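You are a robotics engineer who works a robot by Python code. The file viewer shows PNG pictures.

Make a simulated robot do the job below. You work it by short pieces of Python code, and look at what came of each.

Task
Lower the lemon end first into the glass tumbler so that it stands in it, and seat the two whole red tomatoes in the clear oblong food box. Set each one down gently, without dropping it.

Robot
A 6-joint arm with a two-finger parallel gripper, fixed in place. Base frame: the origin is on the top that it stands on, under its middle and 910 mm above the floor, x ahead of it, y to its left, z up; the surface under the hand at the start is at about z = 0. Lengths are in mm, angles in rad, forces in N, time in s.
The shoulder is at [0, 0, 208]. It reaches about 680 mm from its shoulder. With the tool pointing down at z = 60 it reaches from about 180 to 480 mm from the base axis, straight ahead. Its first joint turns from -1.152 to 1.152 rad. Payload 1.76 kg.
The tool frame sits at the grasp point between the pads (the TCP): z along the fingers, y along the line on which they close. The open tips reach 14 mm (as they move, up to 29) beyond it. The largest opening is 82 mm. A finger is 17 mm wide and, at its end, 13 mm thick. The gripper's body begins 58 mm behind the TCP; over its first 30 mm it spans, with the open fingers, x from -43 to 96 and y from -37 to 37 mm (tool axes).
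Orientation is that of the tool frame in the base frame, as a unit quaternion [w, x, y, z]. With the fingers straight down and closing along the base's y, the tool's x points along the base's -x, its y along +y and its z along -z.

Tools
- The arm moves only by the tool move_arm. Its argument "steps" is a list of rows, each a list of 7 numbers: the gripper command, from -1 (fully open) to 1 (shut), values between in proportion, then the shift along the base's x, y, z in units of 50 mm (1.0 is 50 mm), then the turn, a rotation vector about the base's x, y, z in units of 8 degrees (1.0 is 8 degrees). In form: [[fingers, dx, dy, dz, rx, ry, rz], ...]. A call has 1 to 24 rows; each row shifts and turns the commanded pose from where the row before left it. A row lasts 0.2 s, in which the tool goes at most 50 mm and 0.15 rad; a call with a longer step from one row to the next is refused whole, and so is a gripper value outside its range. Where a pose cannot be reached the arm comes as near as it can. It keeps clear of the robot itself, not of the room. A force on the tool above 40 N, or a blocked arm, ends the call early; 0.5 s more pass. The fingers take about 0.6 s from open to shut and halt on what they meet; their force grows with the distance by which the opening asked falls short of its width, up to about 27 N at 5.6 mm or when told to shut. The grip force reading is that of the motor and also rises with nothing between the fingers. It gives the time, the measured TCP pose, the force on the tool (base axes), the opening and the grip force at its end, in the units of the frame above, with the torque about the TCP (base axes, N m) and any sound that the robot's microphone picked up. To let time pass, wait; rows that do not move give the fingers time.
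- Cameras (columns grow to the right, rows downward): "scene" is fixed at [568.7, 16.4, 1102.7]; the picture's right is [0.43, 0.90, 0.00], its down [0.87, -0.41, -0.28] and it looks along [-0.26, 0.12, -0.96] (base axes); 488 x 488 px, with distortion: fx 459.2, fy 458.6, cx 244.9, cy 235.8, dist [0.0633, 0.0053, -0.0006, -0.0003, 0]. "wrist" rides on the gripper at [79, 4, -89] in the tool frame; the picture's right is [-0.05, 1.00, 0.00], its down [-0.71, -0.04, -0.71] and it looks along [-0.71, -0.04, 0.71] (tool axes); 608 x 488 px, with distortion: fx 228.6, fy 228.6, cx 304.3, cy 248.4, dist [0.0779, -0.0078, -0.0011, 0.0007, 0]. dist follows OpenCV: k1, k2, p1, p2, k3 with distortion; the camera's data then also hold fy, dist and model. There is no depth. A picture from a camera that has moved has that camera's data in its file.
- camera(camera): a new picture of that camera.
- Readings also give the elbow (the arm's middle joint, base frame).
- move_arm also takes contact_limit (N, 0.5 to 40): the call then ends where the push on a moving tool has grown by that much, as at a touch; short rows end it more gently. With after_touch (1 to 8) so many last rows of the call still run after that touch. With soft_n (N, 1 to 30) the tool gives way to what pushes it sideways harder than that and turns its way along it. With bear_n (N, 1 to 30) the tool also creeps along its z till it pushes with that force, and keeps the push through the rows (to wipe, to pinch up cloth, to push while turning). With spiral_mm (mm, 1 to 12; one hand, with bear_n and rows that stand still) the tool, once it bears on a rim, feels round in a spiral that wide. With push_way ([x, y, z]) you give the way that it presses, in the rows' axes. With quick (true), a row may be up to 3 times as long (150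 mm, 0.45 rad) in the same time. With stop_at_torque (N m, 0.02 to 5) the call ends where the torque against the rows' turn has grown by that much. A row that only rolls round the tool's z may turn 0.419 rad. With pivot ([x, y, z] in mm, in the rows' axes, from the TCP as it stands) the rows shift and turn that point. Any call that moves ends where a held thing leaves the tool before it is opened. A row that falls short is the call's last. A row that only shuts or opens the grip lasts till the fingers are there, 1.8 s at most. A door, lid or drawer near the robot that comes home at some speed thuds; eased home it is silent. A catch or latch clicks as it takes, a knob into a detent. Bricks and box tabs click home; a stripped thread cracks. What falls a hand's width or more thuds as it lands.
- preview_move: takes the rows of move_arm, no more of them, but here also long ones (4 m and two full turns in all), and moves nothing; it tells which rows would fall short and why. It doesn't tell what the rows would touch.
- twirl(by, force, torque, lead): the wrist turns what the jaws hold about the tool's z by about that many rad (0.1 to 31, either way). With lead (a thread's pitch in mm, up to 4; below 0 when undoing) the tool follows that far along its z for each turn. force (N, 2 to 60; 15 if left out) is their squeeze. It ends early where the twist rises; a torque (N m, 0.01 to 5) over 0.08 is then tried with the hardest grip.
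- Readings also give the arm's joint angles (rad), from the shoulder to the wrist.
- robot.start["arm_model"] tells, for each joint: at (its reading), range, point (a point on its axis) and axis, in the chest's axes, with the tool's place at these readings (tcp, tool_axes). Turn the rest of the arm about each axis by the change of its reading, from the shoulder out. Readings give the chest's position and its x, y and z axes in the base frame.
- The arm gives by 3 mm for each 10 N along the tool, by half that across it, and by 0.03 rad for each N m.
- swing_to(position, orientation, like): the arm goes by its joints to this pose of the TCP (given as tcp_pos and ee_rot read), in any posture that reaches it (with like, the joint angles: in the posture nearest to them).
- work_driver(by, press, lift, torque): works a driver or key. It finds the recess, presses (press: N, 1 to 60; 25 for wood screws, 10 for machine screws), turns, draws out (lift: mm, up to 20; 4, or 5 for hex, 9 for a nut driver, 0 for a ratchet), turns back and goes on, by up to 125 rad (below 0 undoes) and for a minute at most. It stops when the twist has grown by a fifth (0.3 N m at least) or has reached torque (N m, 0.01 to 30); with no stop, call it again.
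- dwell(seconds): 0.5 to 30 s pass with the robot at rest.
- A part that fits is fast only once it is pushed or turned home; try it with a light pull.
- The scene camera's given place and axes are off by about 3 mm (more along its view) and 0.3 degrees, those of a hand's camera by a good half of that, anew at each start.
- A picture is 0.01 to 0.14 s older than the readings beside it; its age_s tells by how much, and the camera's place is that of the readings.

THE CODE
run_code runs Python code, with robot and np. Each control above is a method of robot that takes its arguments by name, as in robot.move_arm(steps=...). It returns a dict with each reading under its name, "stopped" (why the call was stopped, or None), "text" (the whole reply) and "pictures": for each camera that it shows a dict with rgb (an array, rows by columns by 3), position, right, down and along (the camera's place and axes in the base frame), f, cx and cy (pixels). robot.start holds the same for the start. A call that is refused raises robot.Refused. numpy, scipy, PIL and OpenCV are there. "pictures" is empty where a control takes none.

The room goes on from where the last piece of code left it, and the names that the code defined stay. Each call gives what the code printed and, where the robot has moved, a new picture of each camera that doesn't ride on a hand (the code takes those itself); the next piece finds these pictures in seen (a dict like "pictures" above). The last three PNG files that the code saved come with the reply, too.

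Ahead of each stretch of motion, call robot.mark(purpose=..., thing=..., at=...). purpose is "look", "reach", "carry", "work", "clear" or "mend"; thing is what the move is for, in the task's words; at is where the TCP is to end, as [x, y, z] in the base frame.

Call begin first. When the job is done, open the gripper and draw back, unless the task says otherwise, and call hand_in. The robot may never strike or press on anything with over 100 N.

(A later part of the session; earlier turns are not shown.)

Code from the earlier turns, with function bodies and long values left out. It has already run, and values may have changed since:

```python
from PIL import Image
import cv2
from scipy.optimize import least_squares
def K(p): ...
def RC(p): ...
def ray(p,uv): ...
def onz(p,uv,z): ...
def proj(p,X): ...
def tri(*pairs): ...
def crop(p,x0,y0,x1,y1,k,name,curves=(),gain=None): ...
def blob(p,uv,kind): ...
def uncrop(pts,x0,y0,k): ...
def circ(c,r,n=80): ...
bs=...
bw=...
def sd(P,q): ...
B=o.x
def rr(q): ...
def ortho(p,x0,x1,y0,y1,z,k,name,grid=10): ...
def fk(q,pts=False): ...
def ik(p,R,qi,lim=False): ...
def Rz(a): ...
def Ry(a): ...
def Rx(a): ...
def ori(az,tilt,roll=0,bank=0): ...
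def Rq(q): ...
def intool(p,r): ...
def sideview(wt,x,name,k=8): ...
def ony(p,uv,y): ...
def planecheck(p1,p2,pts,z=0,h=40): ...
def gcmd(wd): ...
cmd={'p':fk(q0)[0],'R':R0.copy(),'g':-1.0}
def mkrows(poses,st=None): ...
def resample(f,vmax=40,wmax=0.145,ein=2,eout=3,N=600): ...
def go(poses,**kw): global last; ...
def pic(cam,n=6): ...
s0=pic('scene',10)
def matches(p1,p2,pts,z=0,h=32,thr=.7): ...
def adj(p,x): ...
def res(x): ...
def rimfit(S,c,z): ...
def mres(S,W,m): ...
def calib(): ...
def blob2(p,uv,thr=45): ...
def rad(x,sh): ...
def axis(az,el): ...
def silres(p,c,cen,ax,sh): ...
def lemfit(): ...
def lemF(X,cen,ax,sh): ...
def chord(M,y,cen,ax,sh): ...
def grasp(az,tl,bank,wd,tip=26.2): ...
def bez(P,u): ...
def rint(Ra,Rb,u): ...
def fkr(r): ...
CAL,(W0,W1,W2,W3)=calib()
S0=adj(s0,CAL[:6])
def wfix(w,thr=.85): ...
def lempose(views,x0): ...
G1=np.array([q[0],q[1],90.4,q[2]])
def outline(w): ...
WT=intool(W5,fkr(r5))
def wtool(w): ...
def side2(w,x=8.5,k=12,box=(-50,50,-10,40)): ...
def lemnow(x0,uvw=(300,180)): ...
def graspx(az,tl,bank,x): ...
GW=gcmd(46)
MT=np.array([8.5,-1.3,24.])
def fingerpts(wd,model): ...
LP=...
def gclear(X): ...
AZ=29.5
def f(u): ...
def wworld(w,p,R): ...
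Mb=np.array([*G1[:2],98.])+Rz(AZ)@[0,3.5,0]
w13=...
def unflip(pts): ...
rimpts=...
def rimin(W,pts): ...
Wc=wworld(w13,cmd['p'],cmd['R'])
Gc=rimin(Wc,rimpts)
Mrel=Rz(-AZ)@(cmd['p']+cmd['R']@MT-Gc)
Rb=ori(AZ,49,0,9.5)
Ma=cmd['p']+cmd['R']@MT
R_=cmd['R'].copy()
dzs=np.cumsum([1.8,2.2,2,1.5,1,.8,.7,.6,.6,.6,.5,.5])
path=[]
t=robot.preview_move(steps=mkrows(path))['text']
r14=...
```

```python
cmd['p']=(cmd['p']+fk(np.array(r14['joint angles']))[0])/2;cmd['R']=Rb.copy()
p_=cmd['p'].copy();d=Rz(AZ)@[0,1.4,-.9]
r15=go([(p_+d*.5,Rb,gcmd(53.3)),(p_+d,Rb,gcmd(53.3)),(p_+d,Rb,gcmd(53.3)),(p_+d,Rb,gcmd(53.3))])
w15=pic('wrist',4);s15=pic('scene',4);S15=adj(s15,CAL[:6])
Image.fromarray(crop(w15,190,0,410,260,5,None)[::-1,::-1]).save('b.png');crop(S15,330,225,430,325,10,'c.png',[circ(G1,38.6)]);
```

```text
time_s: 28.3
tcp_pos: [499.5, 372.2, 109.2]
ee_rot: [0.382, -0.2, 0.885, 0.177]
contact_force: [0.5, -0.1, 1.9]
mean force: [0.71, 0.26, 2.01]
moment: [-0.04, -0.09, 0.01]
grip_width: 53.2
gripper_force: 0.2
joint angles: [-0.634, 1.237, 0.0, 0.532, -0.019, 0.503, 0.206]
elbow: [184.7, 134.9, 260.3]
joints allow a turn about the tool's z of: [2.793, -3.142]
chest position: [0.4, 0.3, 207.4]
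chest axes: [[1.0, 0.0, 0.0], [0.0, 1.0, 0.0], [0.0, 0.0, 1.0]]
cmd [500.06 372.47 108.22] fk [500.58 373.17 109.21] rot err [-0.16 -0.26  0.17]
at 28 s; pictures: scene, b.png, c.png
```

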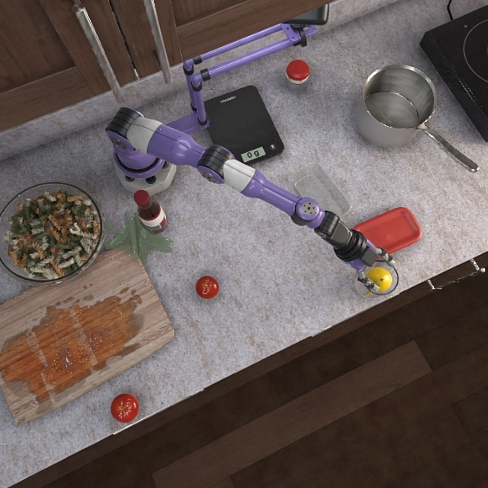

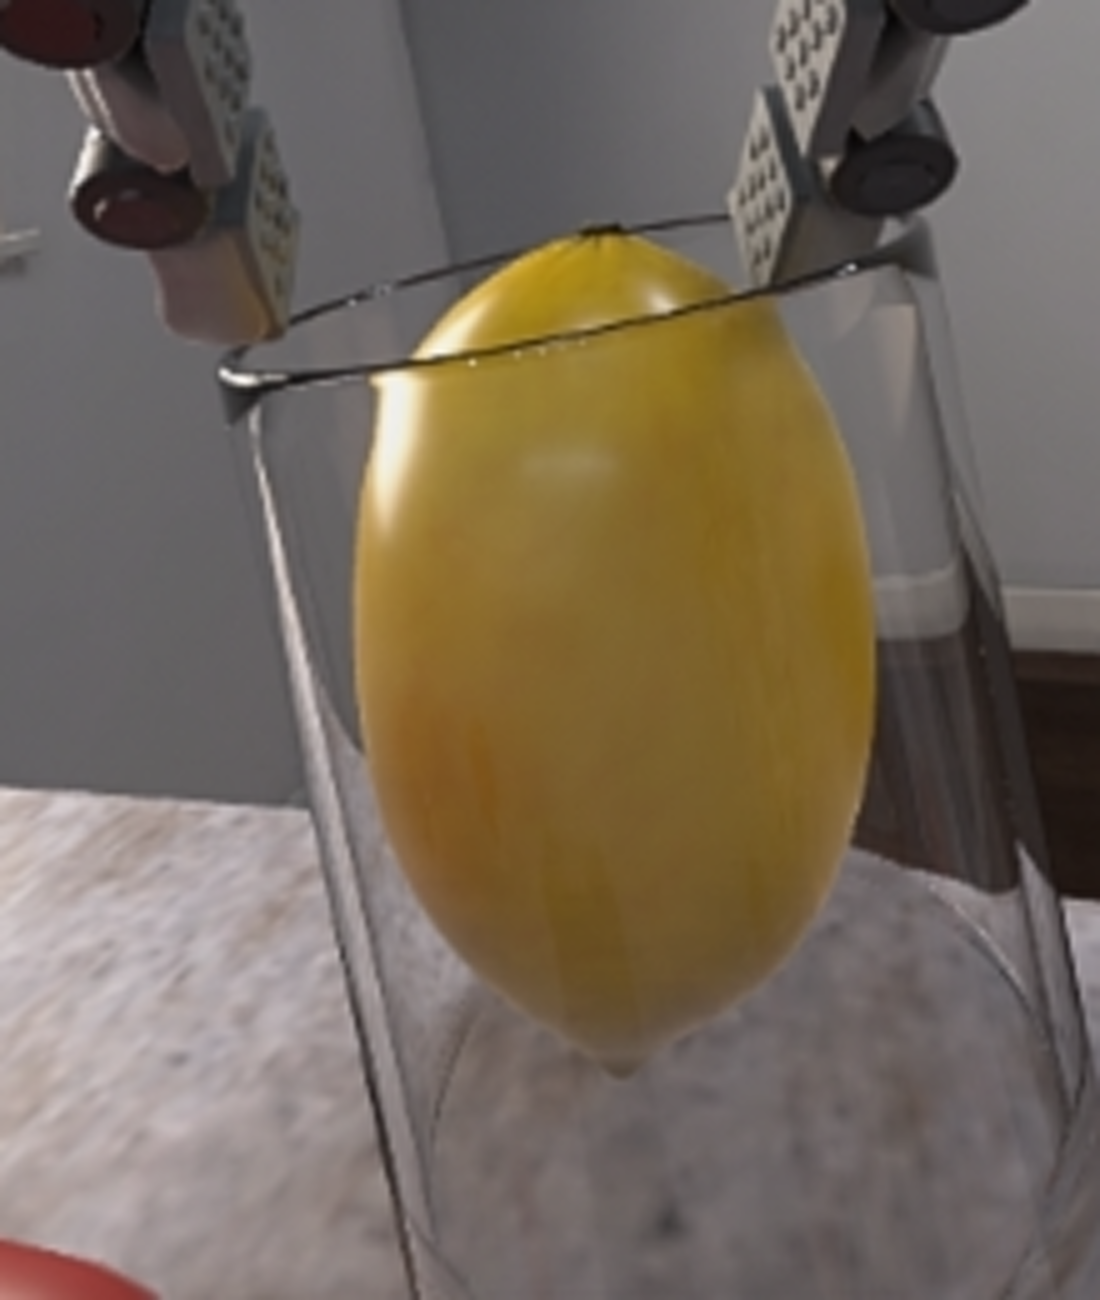

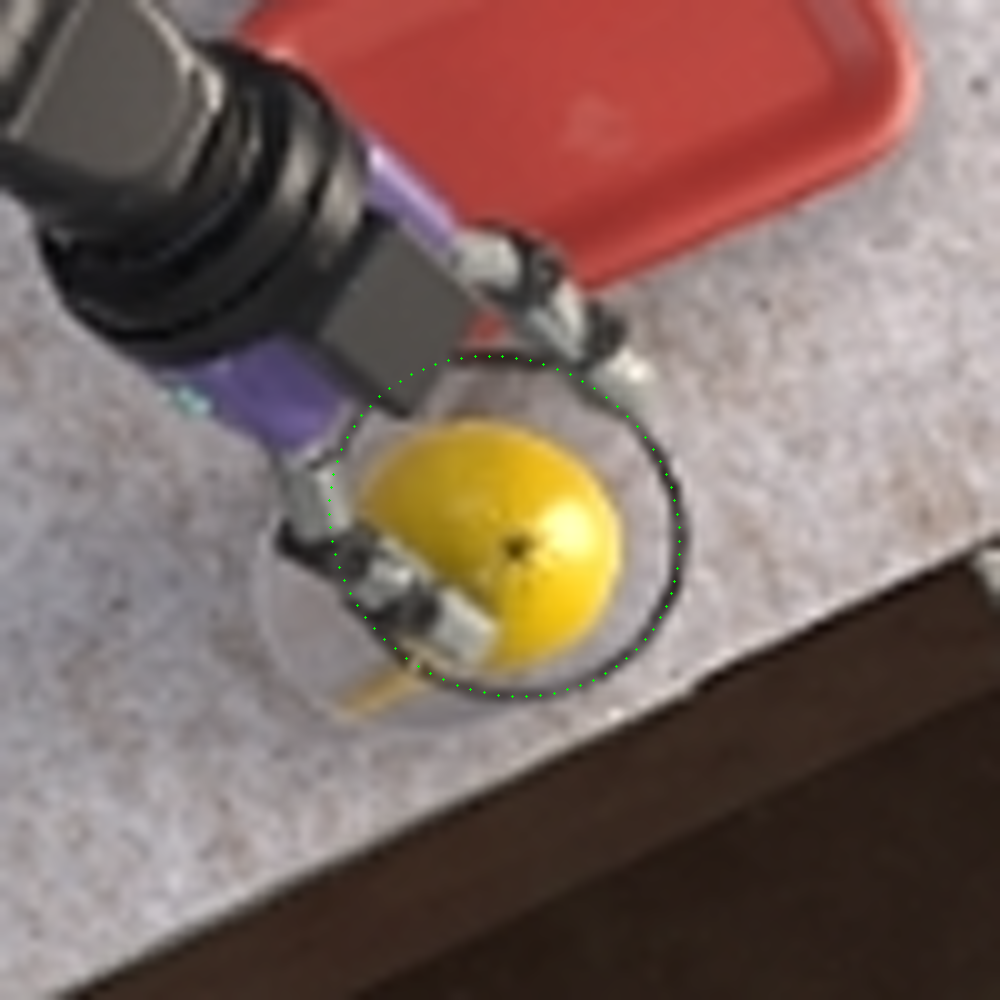

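```python
o=least_squares(lambda q:np.r_[sd(onz(S0,bs,q[2]),q),sd(onz(W0,bw,q[2]),q)],B);B=o.x;print('box',B,np.degrees(B[3]),o.fun.std())
fl_w=uncrop([(225,1012),(295,995),(395,972),(565,235),(185,440),(215,365),(245,320),(560,440),(510,680),(470,880)],370,50,8)
fl_s=uncrop([(165,480),(200,425),(270,375),(350,332),(422,328),(600,470),(720,640),(830,790)],285,155,16)
print('floor edge',sd(onz(W0,fl_w,4),B),sd(onz(S0,fl_s,4),B))
print('inner rim',sd(onz(W0,uncrop([(700,160),(770,165),(808,240),(780,400),(180,1180),(400,1150)],370,50,8),B[2]),B))
def blobr(p,uv):
    a=cv2.resize(p['rgb'],None,fx=4,fy=4,interpolation=cv2.INTER_CUBIC).astype(np.float32)
    y=a[...,0]-a[...,1]
    mx=cv2.dilate(y,np.ones((17,17)));m=(y>0.45*mx)&(mx>40)&(y>.25*a[...,0])
    n,l=cv2.connectedComponents(m.astype(np.uint8));u,v=int(uv[0]*4),int(uv[1]*4)
    ls=l[v-20:v+20,u-20:u+20].ravel(); i=np.bincount(ls[ls>0]).argmax()
    c=max(cv2.findContours((l==i).astype(np.uint8),cv2.RETR_EXTERNAL,cv2.CHAIN_APPROX_NONE)[0],key=len)[:,0,:]
    return ((c+0.5)/4-0.5)[::5]
def tomfit(views,x0):
    cs=[(p,blobr(p,proj(p,x0[:3])[0])) for p in views]
    f=lambda x:np.r_[np.concatenate([silres(p,c,x[:3],np.array([0,0,1.]),[x[4],x[4],x[3],2.2,2.2,.47,.47]) for p,c in cs]),(x[2]-x[4])*2]
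    o=least_squares(f,x0,loss='cauchy',f_scale=.6);print(o.x,np.median(abs(o.fun)));return o.x
T1=tomfit([S15,W0],[355,17,23,27,23]);T2=tomfit([S15,W0,W1],[521,-253,24,29,24])
for nm,c in(('t1',T1),('t2',T2),('box',B)):
    u,v=proj(S0,[c[0],c[1],25])[0].astype(int);print(nm,np.abs(s15['rgb'][v-15:v+15,u-15:u+15].astype(float)-s0['rgb'][v-15:v+15,u-15:u+15]).mean())
Image.fromarray(np.hstack([ortho(S15,310,400,-30,60,23,7,None),ortho(S15,480,570,-300,-210,23,7,None)])).save('a.png')
```

```text
box [265.61 363.86  56.6    0.15  77.44  43.12  23.6 ] 8.738856787479655 1.2058689188271936
floor edge [ -9.56 -10.27  -9.83 -12.62 -17.83 -21.7  -20.52  -7.09  -7.06  -6.91] [-11.38  -7.44  -6.66  -7.78 -11.56  -7.62  -9.23 -10.11]
inner rim [-2.19 -1.47 -2.05 -1.53 -3.45 -4.35]
[355.93  17.1   22.79  27.25  22.7 ] 0.3028735147991881
[ 522.04 -251.47   22.9    30.28   22.79] 0.48006678702329
t1 7.884444444444444
t2 0.6177777777777778
box 8.595925925925926
at 28 s; pictures: a.png
```

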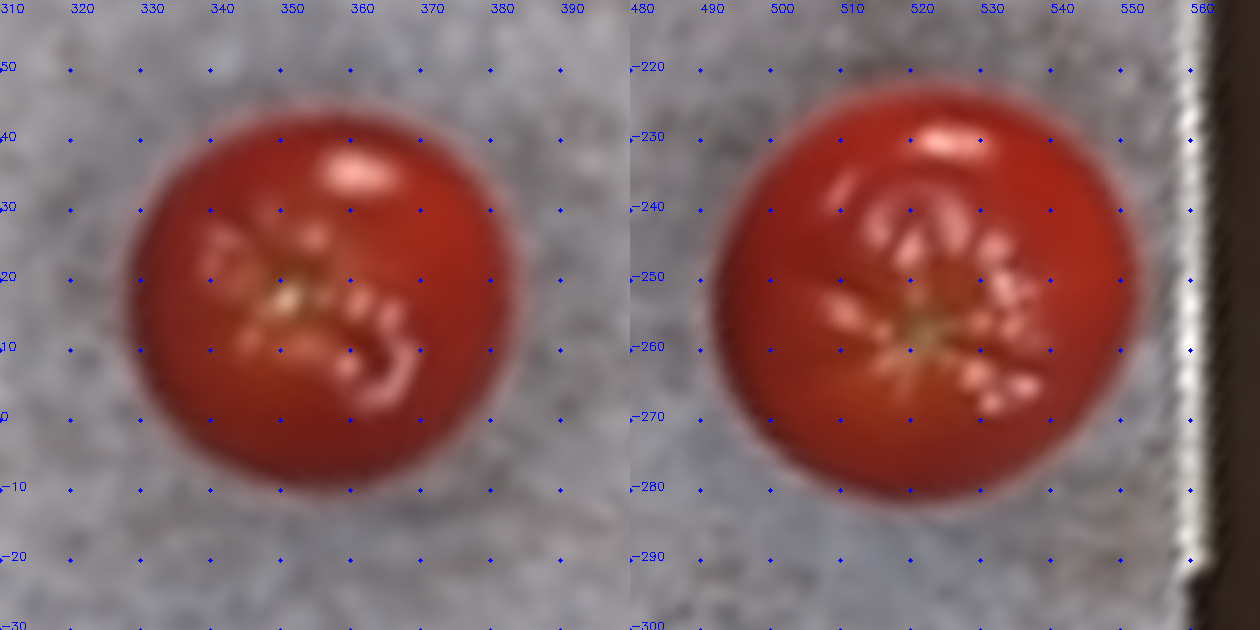

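```python
BY=np.degrees(B[3])
def fpts(wd,dep=8):
    # finger points about the tomato's centre; the tip is dep beyond it
    P=[]
    for sg in(-1,1):
        for zz,th,hx in((0,11,8.5),(-4,13,8.5),(-12,13,8.5),(-20,14,10),(-25,15.5,10),(-30,14,10),(-38,13,8.5),(-46,15,11),(-51,16.5,11)):
            for x in(-hx,0,hx):
                for t in(0,th/2,th):P.append([x,sg*(wd/2+t),dep+zz])
    return np.array(P)
def bclear(X):
    ins=2+5.5*(B[2]-np.minimum(X[:,2],B[2]))/(B[2]-4)
    a=-sd(X,B)-ins;b=X[:,2]-B[2]
    return np.where((a>0)&(b>0),np.hypot(a,b),np.maximum(a,b)).min()
def bpos(s_,t_,z=27): return np.array([B[0],B[1],z])+Rz(BY)@[s_,t_,0]
def ring(c,r): return circ(c,r,24)
for end in(1,-1):
  for tilt in(8,20,30):
    best=[]
    for phi in range(-60,61,5):
        for sgn in(1,):
          R=ori(BY+90+phi,tilt)
          for s2 in range(20,42,2):
            for t2 in range(-6,7,2):
                c2=bpos(end*s2,t2);cl=min(bclear(c2+fpts(63)@R.T),bclear(ring(c2,30)))
                best.append((cl,phi,s2,t2))
    for s2 in(26,28,30,32): print(end,tilt,np.array(max(b for b in best if b[2]==s2 and b[1]<=0)),end=' ')
    print()
for s2 in(26,28,30,32):
    c2=bpos(s2,0);best=[]
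    for phi in range(-70,1,5):
        R=ori(BY+90+phi,0)
        for s1 in range(24,44,1):
            for t1 in range(-8,9,2):
                c1=bpos(-s1,t1);X=c1+fpts(57)@R.T
                e=(np.linalg.norm((X-c2)/[1,1,.8],axis=1)-30).min()
                best.append((min(bclear(X),bclear(ring(c1,27)),e,np.linalg.norm(c1-c2)-57),phi,s1,t1))
    print(s2,np.array(sorted(best)[-3:]))
```

```text
1 8 [  3.03 -30.    26.     4.  ] 1 8 [  2.46 -35.    28.     2.  ] 1 8 [  0.46 -35.    30.     2.  ] 1 8 [  0.2 -40.   32.    2. ] 
1 20 [  2.87 -30.    26.     4.  ] 1 20 [  1.49 -35.    28.     2.  ] 1 20 [  0.44 -35.    30.     2.  ] 1 20 [ -0.99 -40.    32.     2.  ] 
1 30 [  1.41 -20.    26.     6.  ] 1 30 [  0.14 -25.    28.     6.  ] 1 30 [ -1.17 -30.    30.     6.  ] 1 30 [ -2.19 -35.    32.     6.  ] 
-1 8 [  2.43 -35.    26.     2.  ] -1 8 [  0.43 -35.    28.     2.  ] -1 8 [  0.03 -40.    30.     0.  ] -1 8 [ -1.96 -40.    32.     0.  ] 
-1 20 [ 0.66  0.   26.   -2.  ] -1 20 [ -0.53 -40.    28.     2.  ] -1 20 [ -2.15 -40.    30.     2.  ] -1 20 [ -2.88 -45.    32.     2.  ] 
-1 30 [ 0.36  0.   26.    2.  ] -1 30 [-1.64  0.   28.    4.  ] -1 30 [-3.64  0.   30.    2.  ] -1 30 [ -4.66 -45.    32.     4.  ] 
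26 [[  1.   -45.    32.     0.  ]
 [  1.15 -45.    34.     0.  ]
 [  1.35 -45.    33.     0.  ]]
28 [[  1.49 -45.    32.     0.  ]
 [  1.58 -45.    31.     0.  ]
 [  1.86 -40.    32.    -2.  ]]
30 [[  1.86 -40.    31.    -2.  ]
 [  1.86 -40.    32.    -2.  ]
 [  1.96 -40.    32.     0.  ]]
32 [[  1.96 -40.    32.     0.  ]
 [  2.31 -40.    30.     0.  ]
 [  2.96 -40.    31.     0.  ]]
at 28 s; pictures: none, as the robot has not moved
```

```python
crop(S15,120,175,185,245,15,'a.png')
crop(S15,90,90,260,210,7,'b.png')
crop(W0,0,0,150,120,7,'c.png');
az2=np.degrees(np.arctan2(T2[1],T2[0]))
for tl in(28,29,30,32,35,40):
    R=ori(az2,tl);p=T2[:3]-14*R[:,2];q,e=ik(p,R,[.4,1,0,.6,0,.8,0]);print(tl,p,q,round(e,1),fk(q,True)[2][3])
```

```text
28 [ 516.12 -248.61   35.26] [ 0.45  1.39  0.    0.34 -0.    0.92 -0.  ] 0.0 [ 208.58 -100.19  223.81]
29 [ 515.93 -248.52   35.14] [ 0.45  1.33  0.    0.47 -0.    0.83 -0.  ] 0.0 [207.2  -99.53 238.6 ]
30 [ 515.73 -248.43   35.02] [ 0.45  1.29  0.    0.56 -0.    0.77 -0.  ] 0.0 [205.91 -98.9  247.8 ]
32 [ 515.36 -248.25   34.77] [ 0.45  1.23  0.    0.68 -0.    0.67 -0.  ] 0.0 [203.51 -97.75 260.67]
35 [ 514.81 -247.98   34.37] [ 0.45  1.17  0.    0.82 -0.    0.54 -0.  ] 0.0 [200.37 -96.24 273.74]
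40 [ 513.93 -247.56   33.62] [ 0.45  1.11  0.    0.99 -0.    0.34 -0.  ] 0.0 [196.25 -94.26 287.46]
at 28 s; pictures: a.png, b.png, c.png
```

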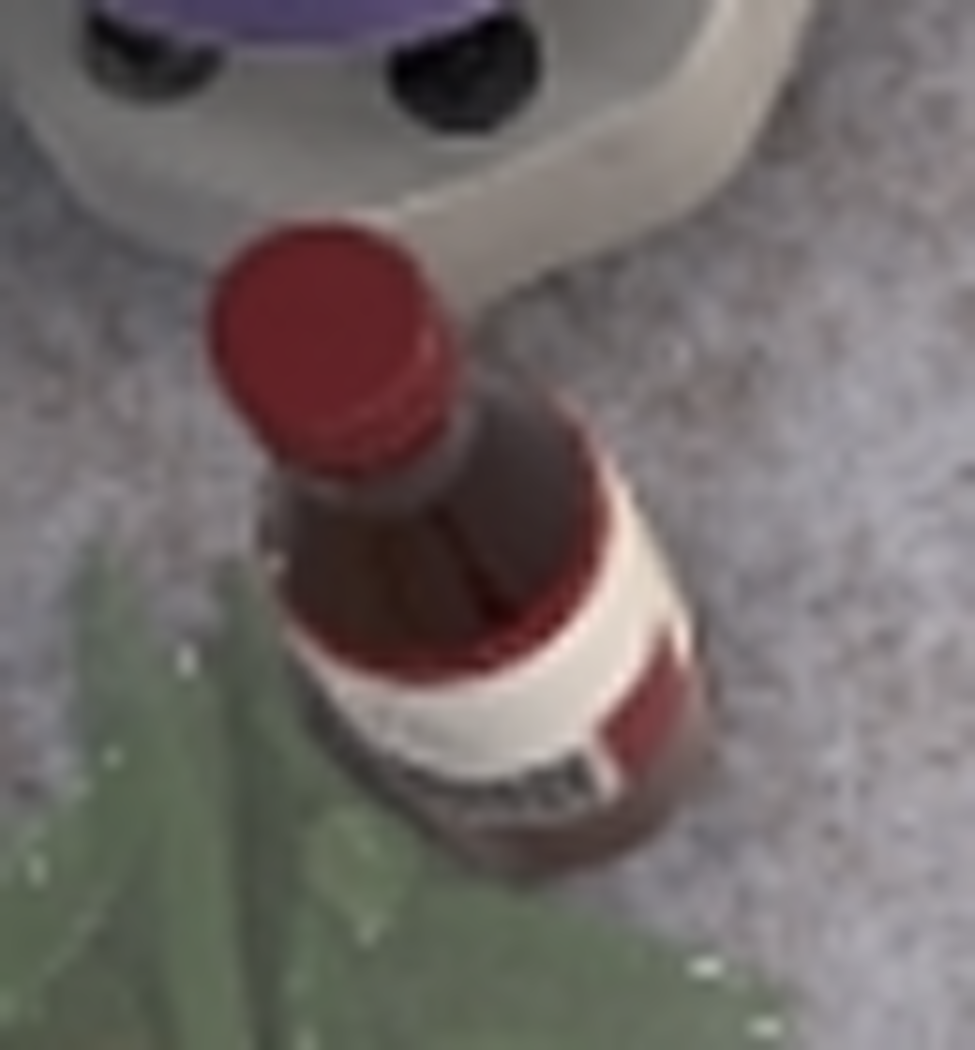

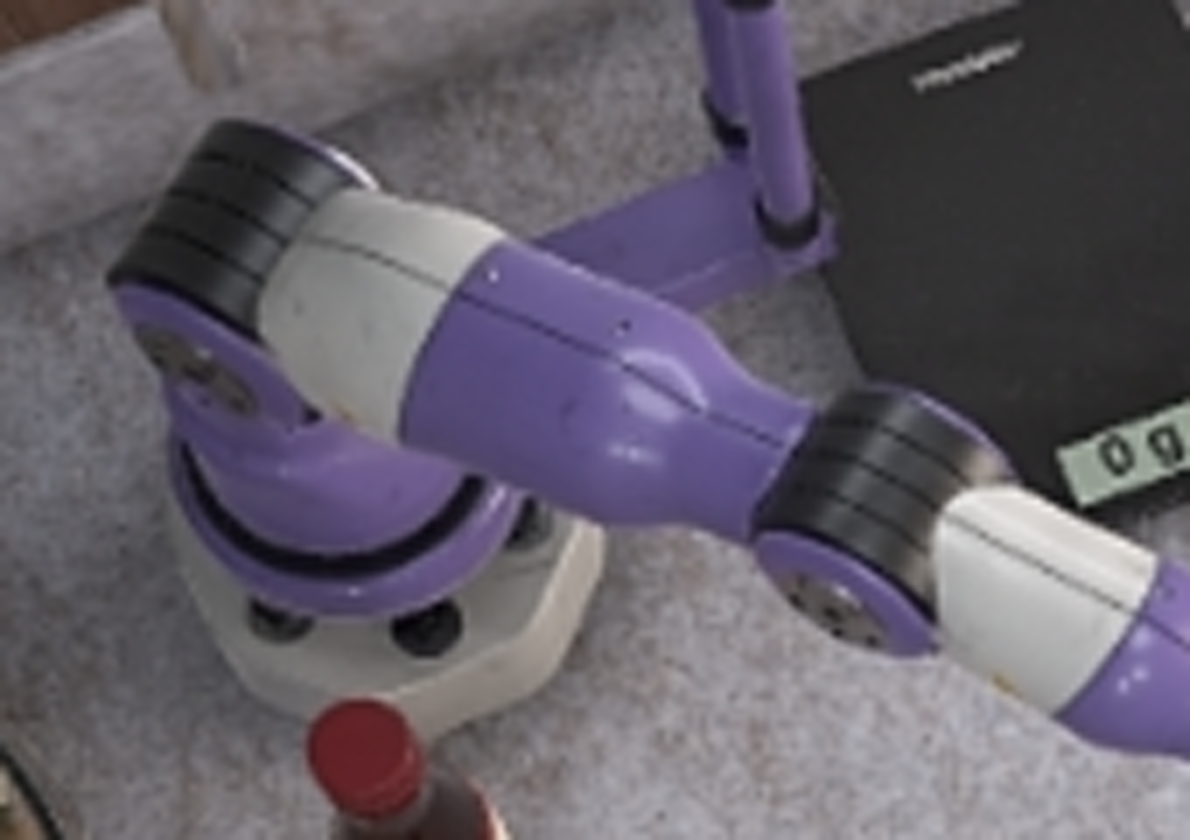

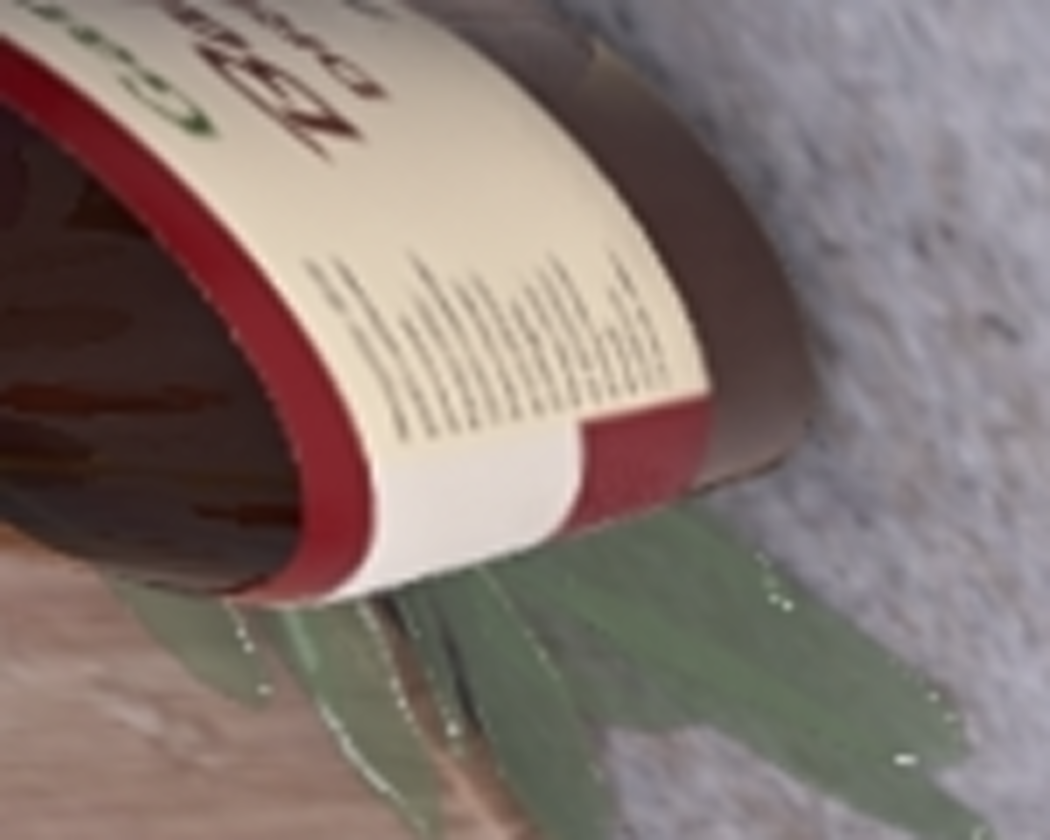

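```python
b_s=uncrop([(480,868),(540,880),(610,862),(670,815),(710,750)],120,175,15);b_w=uncrop([(600,45),(700,150),(770,260),(812,370),(790,450)],0,0,7)
l_s=uncrop([(290,610),(350,668),(440,685),(530,655),(590,590),(612,510)],120,175,15);l_w=uncrop([(0,32),(130,130),(250,255),(340,390),(378,500),(350,578)],0,0,7)
def f(x): return np.concatenate([np.linalg.norm(onz(p,r,z)[:,:2]-x[:2],axis=1)-x[2] for p,r,z in((S0,b_s,3),(W0,b_w,3),(S0,l_s,x[3]),(W0,l_w,x[3]))])
o=least_squares(f,[148,-30,29,100]);BT=o.x;print(BT,o.fun.std())
for z in(160,170,180,190):print(onz(S0,uncrop([(322,322)],120,175,15),z))
P=fk(np.array(r15['joint angles']),True)[2];a,b=P[1],P[3];u=(b-a)/np.linalg.norm(b-a)
for pt in[(500,238),(600,275),(700,322),(760,385),(810,405),(400,443),(500,483),(600,522),(680,527),(750,543)]:
    d=ray(S0,uncrop([pt],90,90,7))[0];n=np.cross(u,d);n/=np.linalg.norm(n)
    t=np.linalg.lstsq(np.c_[u,-d],S0['position']-a,rcond=None)[0];print(pt,round(t[0]),round((S0['position']-a)@n,1),n)
```

```text
[148.95 -31.4   26.62 101.7 ] 0.5323832100302955
[[137.25 -32.12 160.  ]]
[[141.8  -31.64 170.  ]]
[[146.34 -31.16 180.  ]]
[[150.89 -30.69 190.  ]]
(500, 238) 79 36.0 [-0.61  0.67  0.42]
(600, 275) 116 36.4 [-0.61  0.67  0.42]
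(700, 322) 153 34.0 [-0.61  0.67  0.42]
(760, 385) 178 23.2 [-0.61  0.68  0.4 ]
(810, 405) 196 23.1 [-0.61  0.68  0.4 ]
(400, 443) 69 -32.0 [-0.62  0.71  0.34]
(500, 483) 107 -31.7 [-0.62  0.71  0.34]
(600, 522) 144 -31.1 [-0.62  0.71  0.35]
(680, 527) 170 -23.6 [-0.62  0.7   0.35]
(750, 543) 193 -20.2 [-0.62  0.7   0.36]
at 28 s; pictures: none, as the robot has not moved
```

```python
def armclear(q):
    P=fk(q,True)[2];X=np.vstack([circ([BT[0],BT[1],190],17,20),circ([BT[0],BT[1],120],28,20)]);out=[]
    for a,b in((P[1],P[3]),(P[3],P[4]),(P[4],P[5]),(P[5],fk(q)[0])):
        t=np.clip((X-a)@(b-a)/((b-a)@(b-a)),0,1);out.append(np.linalg.norm(X-a-t[:,None]*(b-a),axis=1).min()-37)
    return round(min(out))
def show(path,q):
    for p,R,g in path:
        q,e=ik(p,R,q);print(p,q,round(e,1),'bottle',armclear(q),'cam',p+R@[96,0,-70],'elbow',fk(q,True)[2][3].round())
p_=cmd['p'].copy();d=Rz(AZ)@[-4,1.5,26]
robot.mark(purpose='clear',thing='lemon',at=(p_+d).tolist())
r16=go([(p_+Rz(AZ)@[-4*u*u,1.5*u,26*u],Rb,gcmd(53.3)) for u in(.08,.28,.62,1)])
w16=pic('wrist',4);s16=pic('scene',4);S16=adj(s16,CAL[:6])
Image.fromarray(crop(w16,190,0,410,260,4,None)[::-1,::-1]).save('b.png');crop(S16,330,225,430,325,8,'c.png',[circ(G1,38.6)]);
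R2=ori(-21,32);p2=T2[:3]+[0,0,.5]-R2@[0,-1,14];pa=p2-50*R2[:,2]
p_,R_=cmd['p'].copy(),cmd['R'].copy()
f=lambda u:(bez([p_,p_+[-25,-110,45],pa+[-15,130,85],pa],u),rint(R_,R2,u),gcmd(76) if u>.15 else gcmd(53.3))
path=resample(f,vmax=45,ein=2,eout=3);show(path+[(p2,R2,0)],r16['joint angles'])
print(len(path),robot.preview_move(steps=mkrows(path+[(p2,R2,gcmd(76))]))['text'])
```

```text
time_s: 29.6
tcp_pos: [496.6, 371.3, 134.1]
ee_rot: [0.381, -0.199, 0.885, 0.178]
contact_force: [0.0, -0.1, -1.2]
moment: [-0.02, 0.0, 0.0]
grip_width: 53.2
gripper_force: 0.0
joint angles: [-0.637, 1.155, 0.0, 0.586, -0.017, 0.534, 0.211]
elbow: [180.9, 130.6, 279.7]
joints allow a turn about the tool's z of: [2.793, -3.142]
chest position: [0.4, 0.3, 207.4]
chest axes: [[1.0, 0.0, 0.0], [0.0, 1.0, 0.0], [0.0, 0.0, 1.0]]
cmd [495.84 371.8  134.22] fk [495.9  371.42 134.08] rot err [-0.04 -0.11  0.14]
[493.17 358.49 138.98] [-0.63  1.07  0.    0.73  0.    0.5   0.22] 0.0 bottle 74 cam [388.32 308.36 114.31] elbow [173. 126. 297.]
[489.14 330.88 146.  ] [-0.61  0.94  0.    0.92  0.03  0.45  0.23] 0.0 bottle 78 cam [381.27 286.26 123.9 ] elbow [165. 114. 324.]
[485.   288.44 152.69] [-0.55  0.79  0.    1.13  0.04  0.41  0.24] 0.0 bottle 81 cam [373.81 251.08 133.84] elbow [155.  96. 351.]
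[482.23 245.53 156.51] [-0.49  0.69  0.    1.29  0.04  0.39  0.23] 0.0 bottle 84 cam [368.6  214.76 140.48] elbow [146.  77. 370.]
[480.37 202.43 158.29] [-0.41  0.6   0.    1.41  0.02  0.38  0.22] 0.0 bottle 86 cam [364.9  177.88 144.82] elbow [139.  60. 383.]
[479.16 159.28 158.46] [-0.32  0.54  0.    1.49  0.    0.37  0.2 ] 0.0 bottle 87 cam [362.34 140.71 147.35] elbow [133.  44. 392.]
[478.5  116.13 157.2 ] [-0.23  0.5   0.    1.55 -0.03  0.37  0.17] 0.0 bottle 87 cam [360.7  103.43 148.33] elbow [129.  30. 398.]
[478.29  73.03 154.61] [-0.12  0.48  0.    1.59 -0.05  0.38  0.14] 0.0 bottle 87 cam [359.87  66.14 147.88] elbow [127.  16. 401.]
[478.49  30.03 150.7 ] [-0.02  0.48  0.    1.6  -0.08  0.39  0.1 ] 0.0 bottle 86 cam [359.78  28.96 146.04] elbow [128.   3. 401.]
[479.08 -12.81 145.41] [ 0.08  0.49  0.    1.58 -0.11  0.41  0.07] 0.0 bottle 85 cam [360.4   -8.   142.77] elbow [131. -10. 399.]
[480.07 -55.44 138.61] [ 0.18  0.53  0.    1.55 -0.13  0.43  0.03] 0.0 bottle 82 cam [361.75 -44.61 137.95] elbow [136. -24. 393.]
[481.46 -97.73 130.06] [ 0.26  0.59  0.    1.48 -0.14  0.46  0.  ] 0.0 bottle 78 cam [363.88 -80.69 131.37] elbow [144. -39. 385.]
[ 483.3  -139.52  119.39] [ 0.34  0.67  0.    1.39 -0.14  0.49 -0.02] 0.0 bottle 72 cam [ 366.9  -115.96  122.68] elbow [153. -54. 373.]
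[ 485.7  -180.47  105.93] [ 0.41  0.77  0.    1.27 -0.13  0.53 -0.04] 0.0 bottle 65 cam [ 371.   -149.92  111.24] elbow [163. -70. 356.]
[ 487.95 -210.2    93.34] [ 0.45  0.86  0.    1.15 -0.11  0.57 -0.05] 0.0 bottle 57 cam [ 375.01 -173.98  100.21] elbow [172. -83. 340.]
[ 489.74 -229.23   83.31] [ 0.47  0.93  0.    1.06 -0.09  0.59 -0.05] 0.0 bottle 51 cam [ 378.26 -188.92   91.25] elbow [178. -90. 326.]
[ 490.74 -238.38   77.67] [ 0.48  0.97  0.    1.01 -0.07  0.61 -0.06] 0.0 bottle 47 cam [ 380.1  -195.91   86.16] elbow [181. -94. 318.]
[ 515.47 -247.87   35.27] [ 0.47  1.24  0.    0.68 -0.07  0.67 -0.05] 0.0 bottle 17 cam [ 404.84 -205.4    43.76] elbow [ 201. -103.  260.]
17 every row is in reach
at 30 s; pictures: scene, b.png, c.png
```

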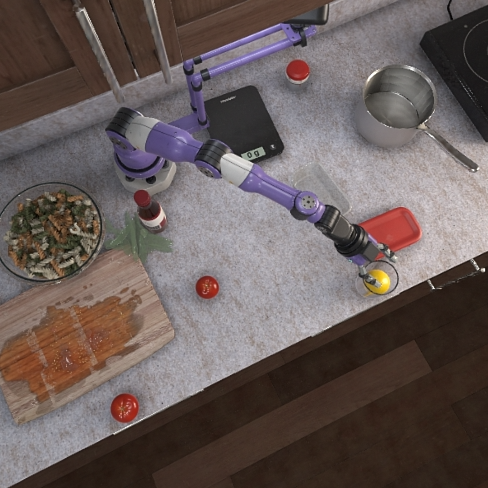

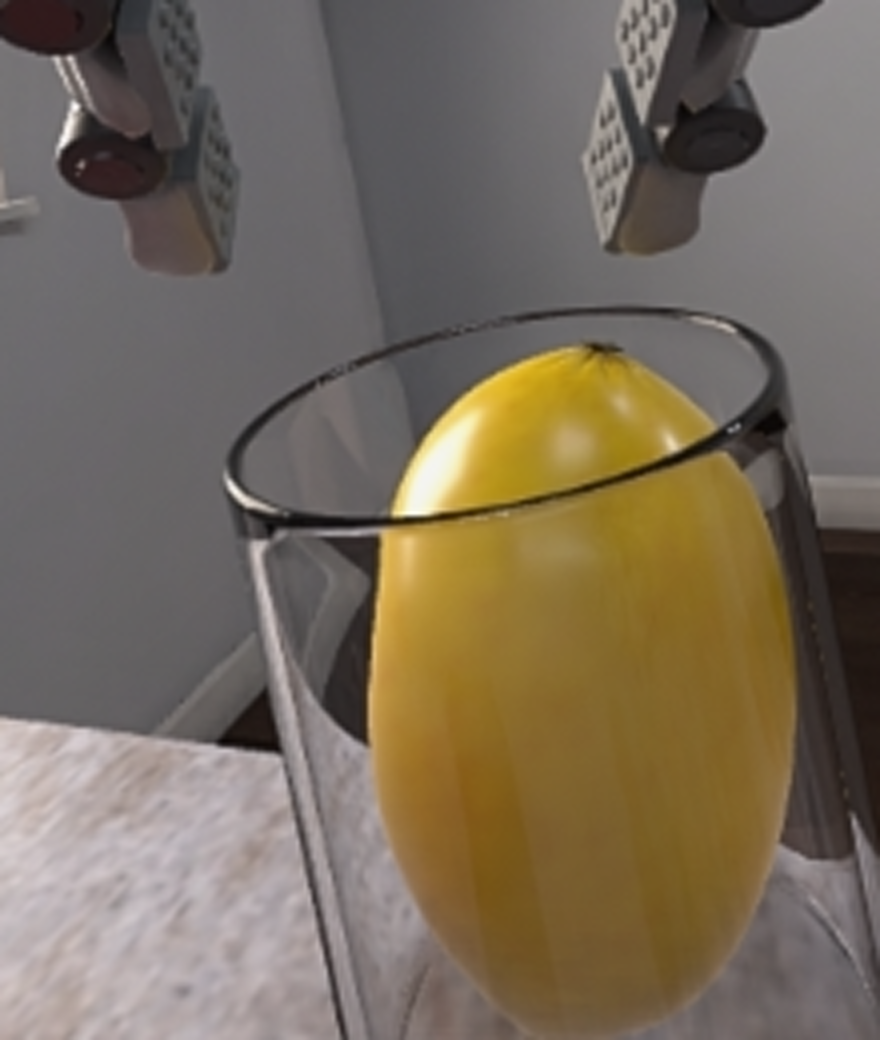

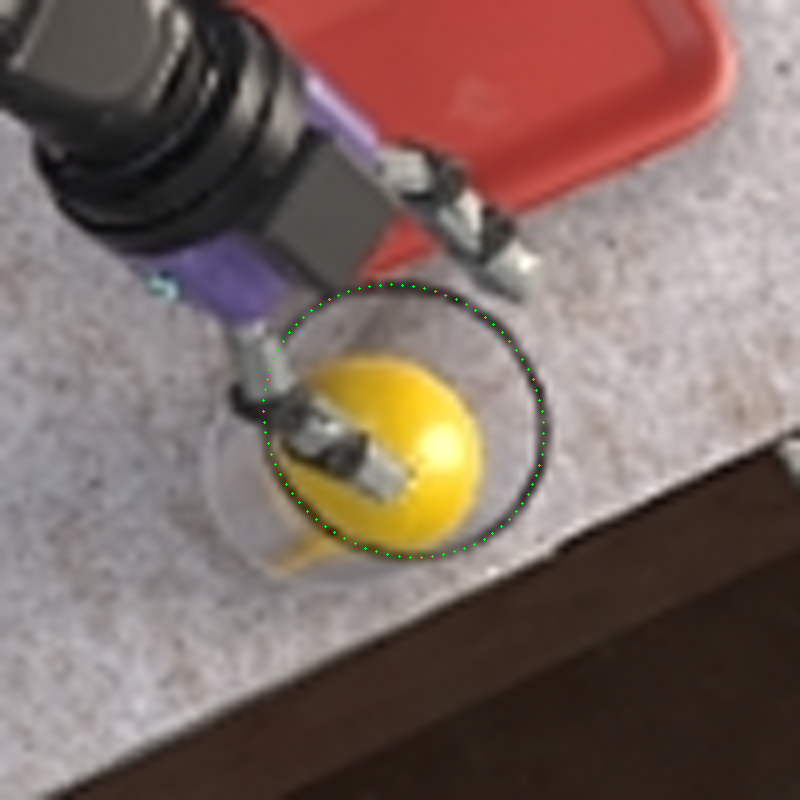

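```python
robot.mark(purpose='reach',thing='red tomato',at=p2.tolist())
r17=go(path)
w17=pic('wrist',6);s17=pic('scene',6);S17=adj(s17,CAL[:6])
W17=wworld(w17,cmd['p'],cmd['R'])
T2b=tomfit([S17,W17],T2);print(T2)
Image.fromarray(w17['rgb']).resize((1216,976),Image.LANCZOS).save('w.png')
```

```text
time_s: 33.5
tcp_pos: [490.5, -239.9, 77.1]
ee_rot: [0.27, 0.173, 0.946, -0.05]
contact_force: [0.7, -0.2, -0.5]
moment: [0.02, 0.02, -0.02]
grip_width: 76.0
gripper_force: 0.0
joint angles: [0.482, 0.967, 0.0, 1.009, -0.075, 0.609, -0.058]
elbow: [181.9, -95.4, 318.2]
joints allow a turn about the tool's z of: [2.967, -2.967]
chest position: [0.4, 0.3, 207.4]
chest axes: [[1.0, 0.0, 0.0], [0.0, 1.0, 0.0], [0.0, 0.0, 1.0]]
cmd [ 490.74 -238.38   77.67] fk [ 490.61 -238.43   77.39] rot err [-0.02  0.14  0.25]
[ 522.39 -253.03   23.64   30.29   21.81] 0.6407409693563046
[ 522.04 -251.47   22.9    30.28   22.79]
at 33 s; pictures: scene, w.png
```

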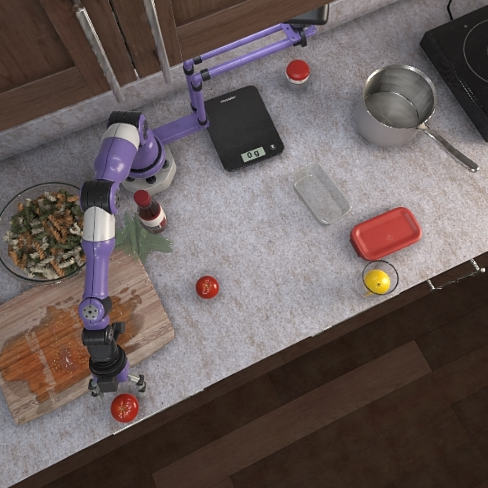

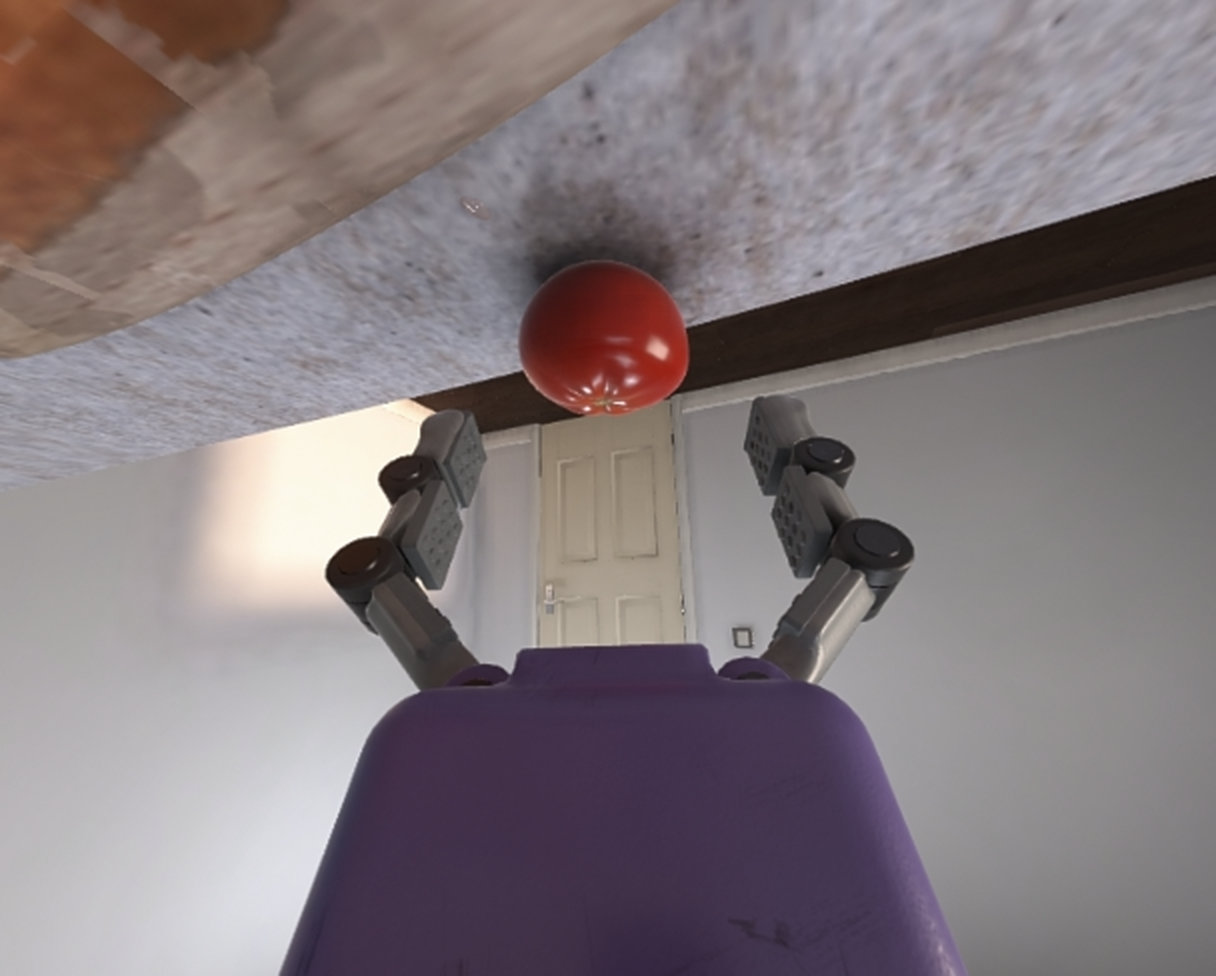

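```python
sc=[]
for z in range(0,40,2):
    a,b=[ortho(p,330,410,-260,-160,z,2,None,1000).astype(np.float32).mean(2)[20:-20,30:] for p in (S0,W2)]
    a,b=[cv2.GaussianBlur(g,(0,0),2)-cv2.GaussianBlur(g,(0,0),10) for g in(a,b)]
    sc.append((np.corrcoef(a.ravel(),b.ravel())[0,1],z))
print(max(sc))
if max(sc)[1]<26:
    p2=np.array([T2b[0],T2b[1],25.5])-R2@[0,-1.3,13]
    p_=cmd['p'].copy()
    path=[(p_+(p2-p_)*u,R2,gcmd(76)) for u in(.12,.36,.62,.83,.95,1)]
    t=robot.preview_move(steps=mkrows(path))['text'];print(t,p2)
    if t.startswith('every'):
        robot.mark(purpose='reach',thing='red tomato',at=p2.tolist())
        r18=go(path);w18=pic('wrist',3);s18=pic('scene',3)
        T2c=tomfit([adj(s18,CAL[:6]),wworld(w18,cmd['p'],cmd['R'])],T2b);off=R2.T@(T2c[:3]-cmd['p']);print(off)
        if not r18['stopped'] and abs(off[1]+1.3)<3 and abs(off[0])<5:
            GT=gcmd(54)
            r19=go([(p2,R2,GT)]*2);w19=pic('wrist',3)
            Image.fromarray(np.hstack([crop(x,180,130,430,330,3,None) for x in (w18,w19)])).save('w.png')
```

```text
(np.float64(0.9273738975756807), 14)
every row is in reach [ 516.43 -249.35   36.52]
time_s: 35.1
tcp_pos: [516.5, -249.9, 35.5]
ee_rot: [0.27, 0.174, 0.946, -0.051]
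contact_force: [-0.6, -0.4, 0.3]
moment: [-0.03, 0.02, -0.01]
grip_width: 76.0
gripper_force: 0.1
joint angles: [0.476, 1.248, 0.0, 0.649, -0.077, 0.686, -0.047]
elbow: [200.1, -102.9, 259.8]
joints allow a turn about the tool's z of: [2.967, -2.967]
chest position: [0.4, 0.3, 207.4]
chest axes: [[1.0, 0.0, 0.0], [0.0, 1.0, 0.0], [0.0, 0.0, 1.0]]
cmd [ 516.43 -249.35   36.52] fk [ 516.93 -248.63   35.82] rot err [-0.09  0.16  0.11]
[ 525.25 -252.38   22.71   27.34   22.71] 0.7988179209465791
[-0.58  0.33 16.66]
time_s: 37.0
tcp_pos: [516.8, -249.9, 39.8]
ee_rot: [0.27, 0.174, 0.945, -0.051]
contact_force: [-0.4, 0.9, 3.8]
mean force: [-0.67, 0.03, 2.42]
moment: [0.01, -0.01, -0.03]
grip_width: 56.5
gripper_force: 8.5
joint angles: [0.478, 1.253, 0.0, 0.63, -0.077, 0.703, -0.047]
elbow: [201.9, -105.8, 256.9]
joints allow a turn about the tool's z of: [2.967, -2.967]
chest position: [0.4, 0.3, 207.4]
chest axes: [[1.0, 0.0, 0.0], [0.0, 1.0, 0.0], [0.0, 0.0, 1.0]]
cmd [ 516.43 -249.35   36.52] fk [ 516.82 -250.04   37.8 ] rot err [-0.1   0.13  0.09]
at 37 s; pictures: scene, w.png
```

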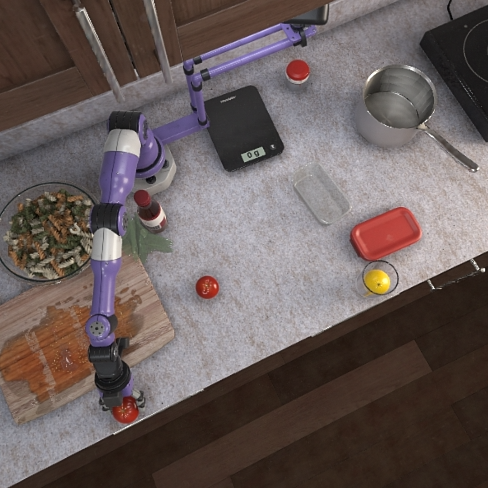

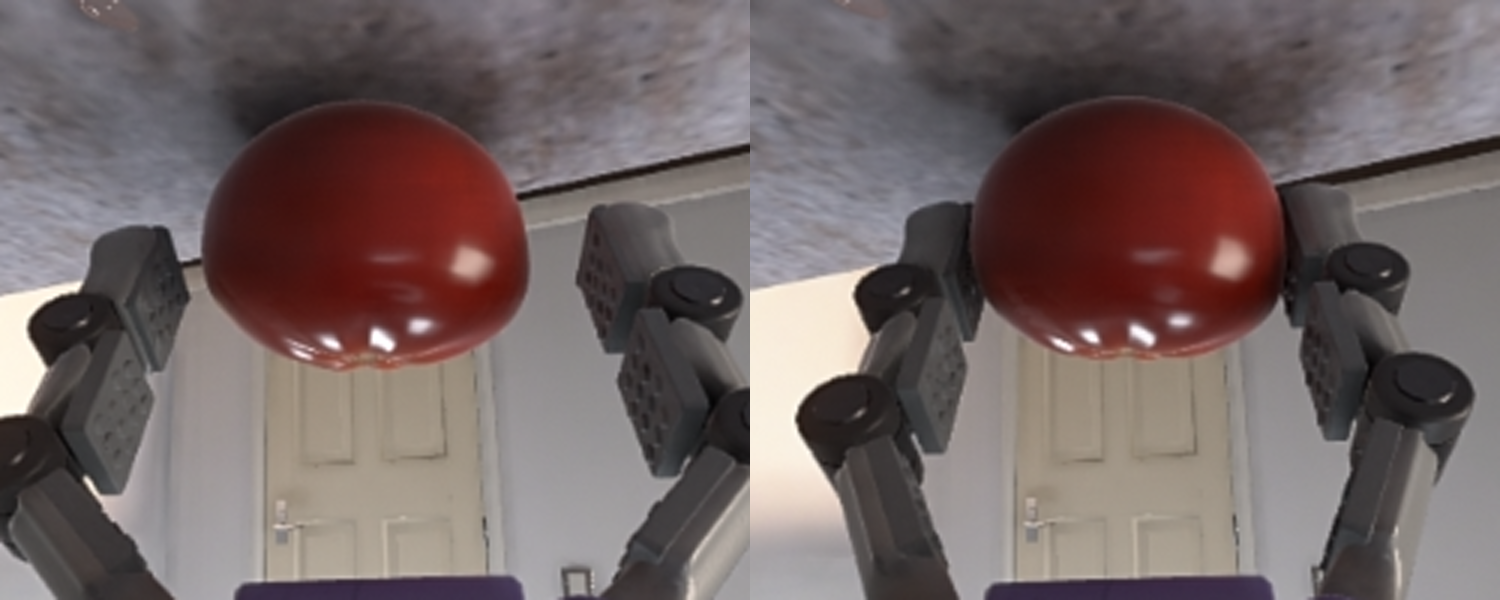

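```python
s19=pic('scene',6);S19=adj(s19,CAL[:6])
Image.fromarray(np.hstack([ortho(x,480,570,-300,-210,23,6,None) for x in (S17,adj(s18,CAL[:6]),S19)])).save('a.png')
def sides(w,uv):
    W=wtool(w);c=blobr(W,uv);d=ray(W,c);an=np.arcsin(d[:,1])
    out=[]
    for m in(an<an.min()+.004,an>an.max()-.004): out.append(np.arctan2(d[m,0],d[m,2]).mean())
    return (an.max()-an.min())/2,(an.max()+an.min())/2,np.array(out)
h17,_,_=sides(w17,(302,165));dist17=np.linalg.norm(T2b[:3]-W17['position']);rT=dist17*np.sin(h17);print(rT)
def tcen(w,uv,rT):
    h,m,e=sides(w,uv);dd=rT/np.sin(h)
    return np.array([WT['position']+dd*np.array([np.sin(x)*np.cos(m),np.sin(m),np.cos(x)*np.cos(m)]) for x in e])
for w,uv in((w17,(302,165)),(w18,(302,200)),(w19,(305,200))):print(tcen(w,uv,rT))
```

```text
30.02523527540199
[[-1.13 -3.43 64.11]
 [-3.15 -3.43 63.04]]
[[-7.93 -2.34 15.14]
 [-4.97 -2.34 17.5 ]]
[[-10.31   0.79  21.41]
 [ -5.     0.79  25.44]]
at 37 s; pictures: a.png
```

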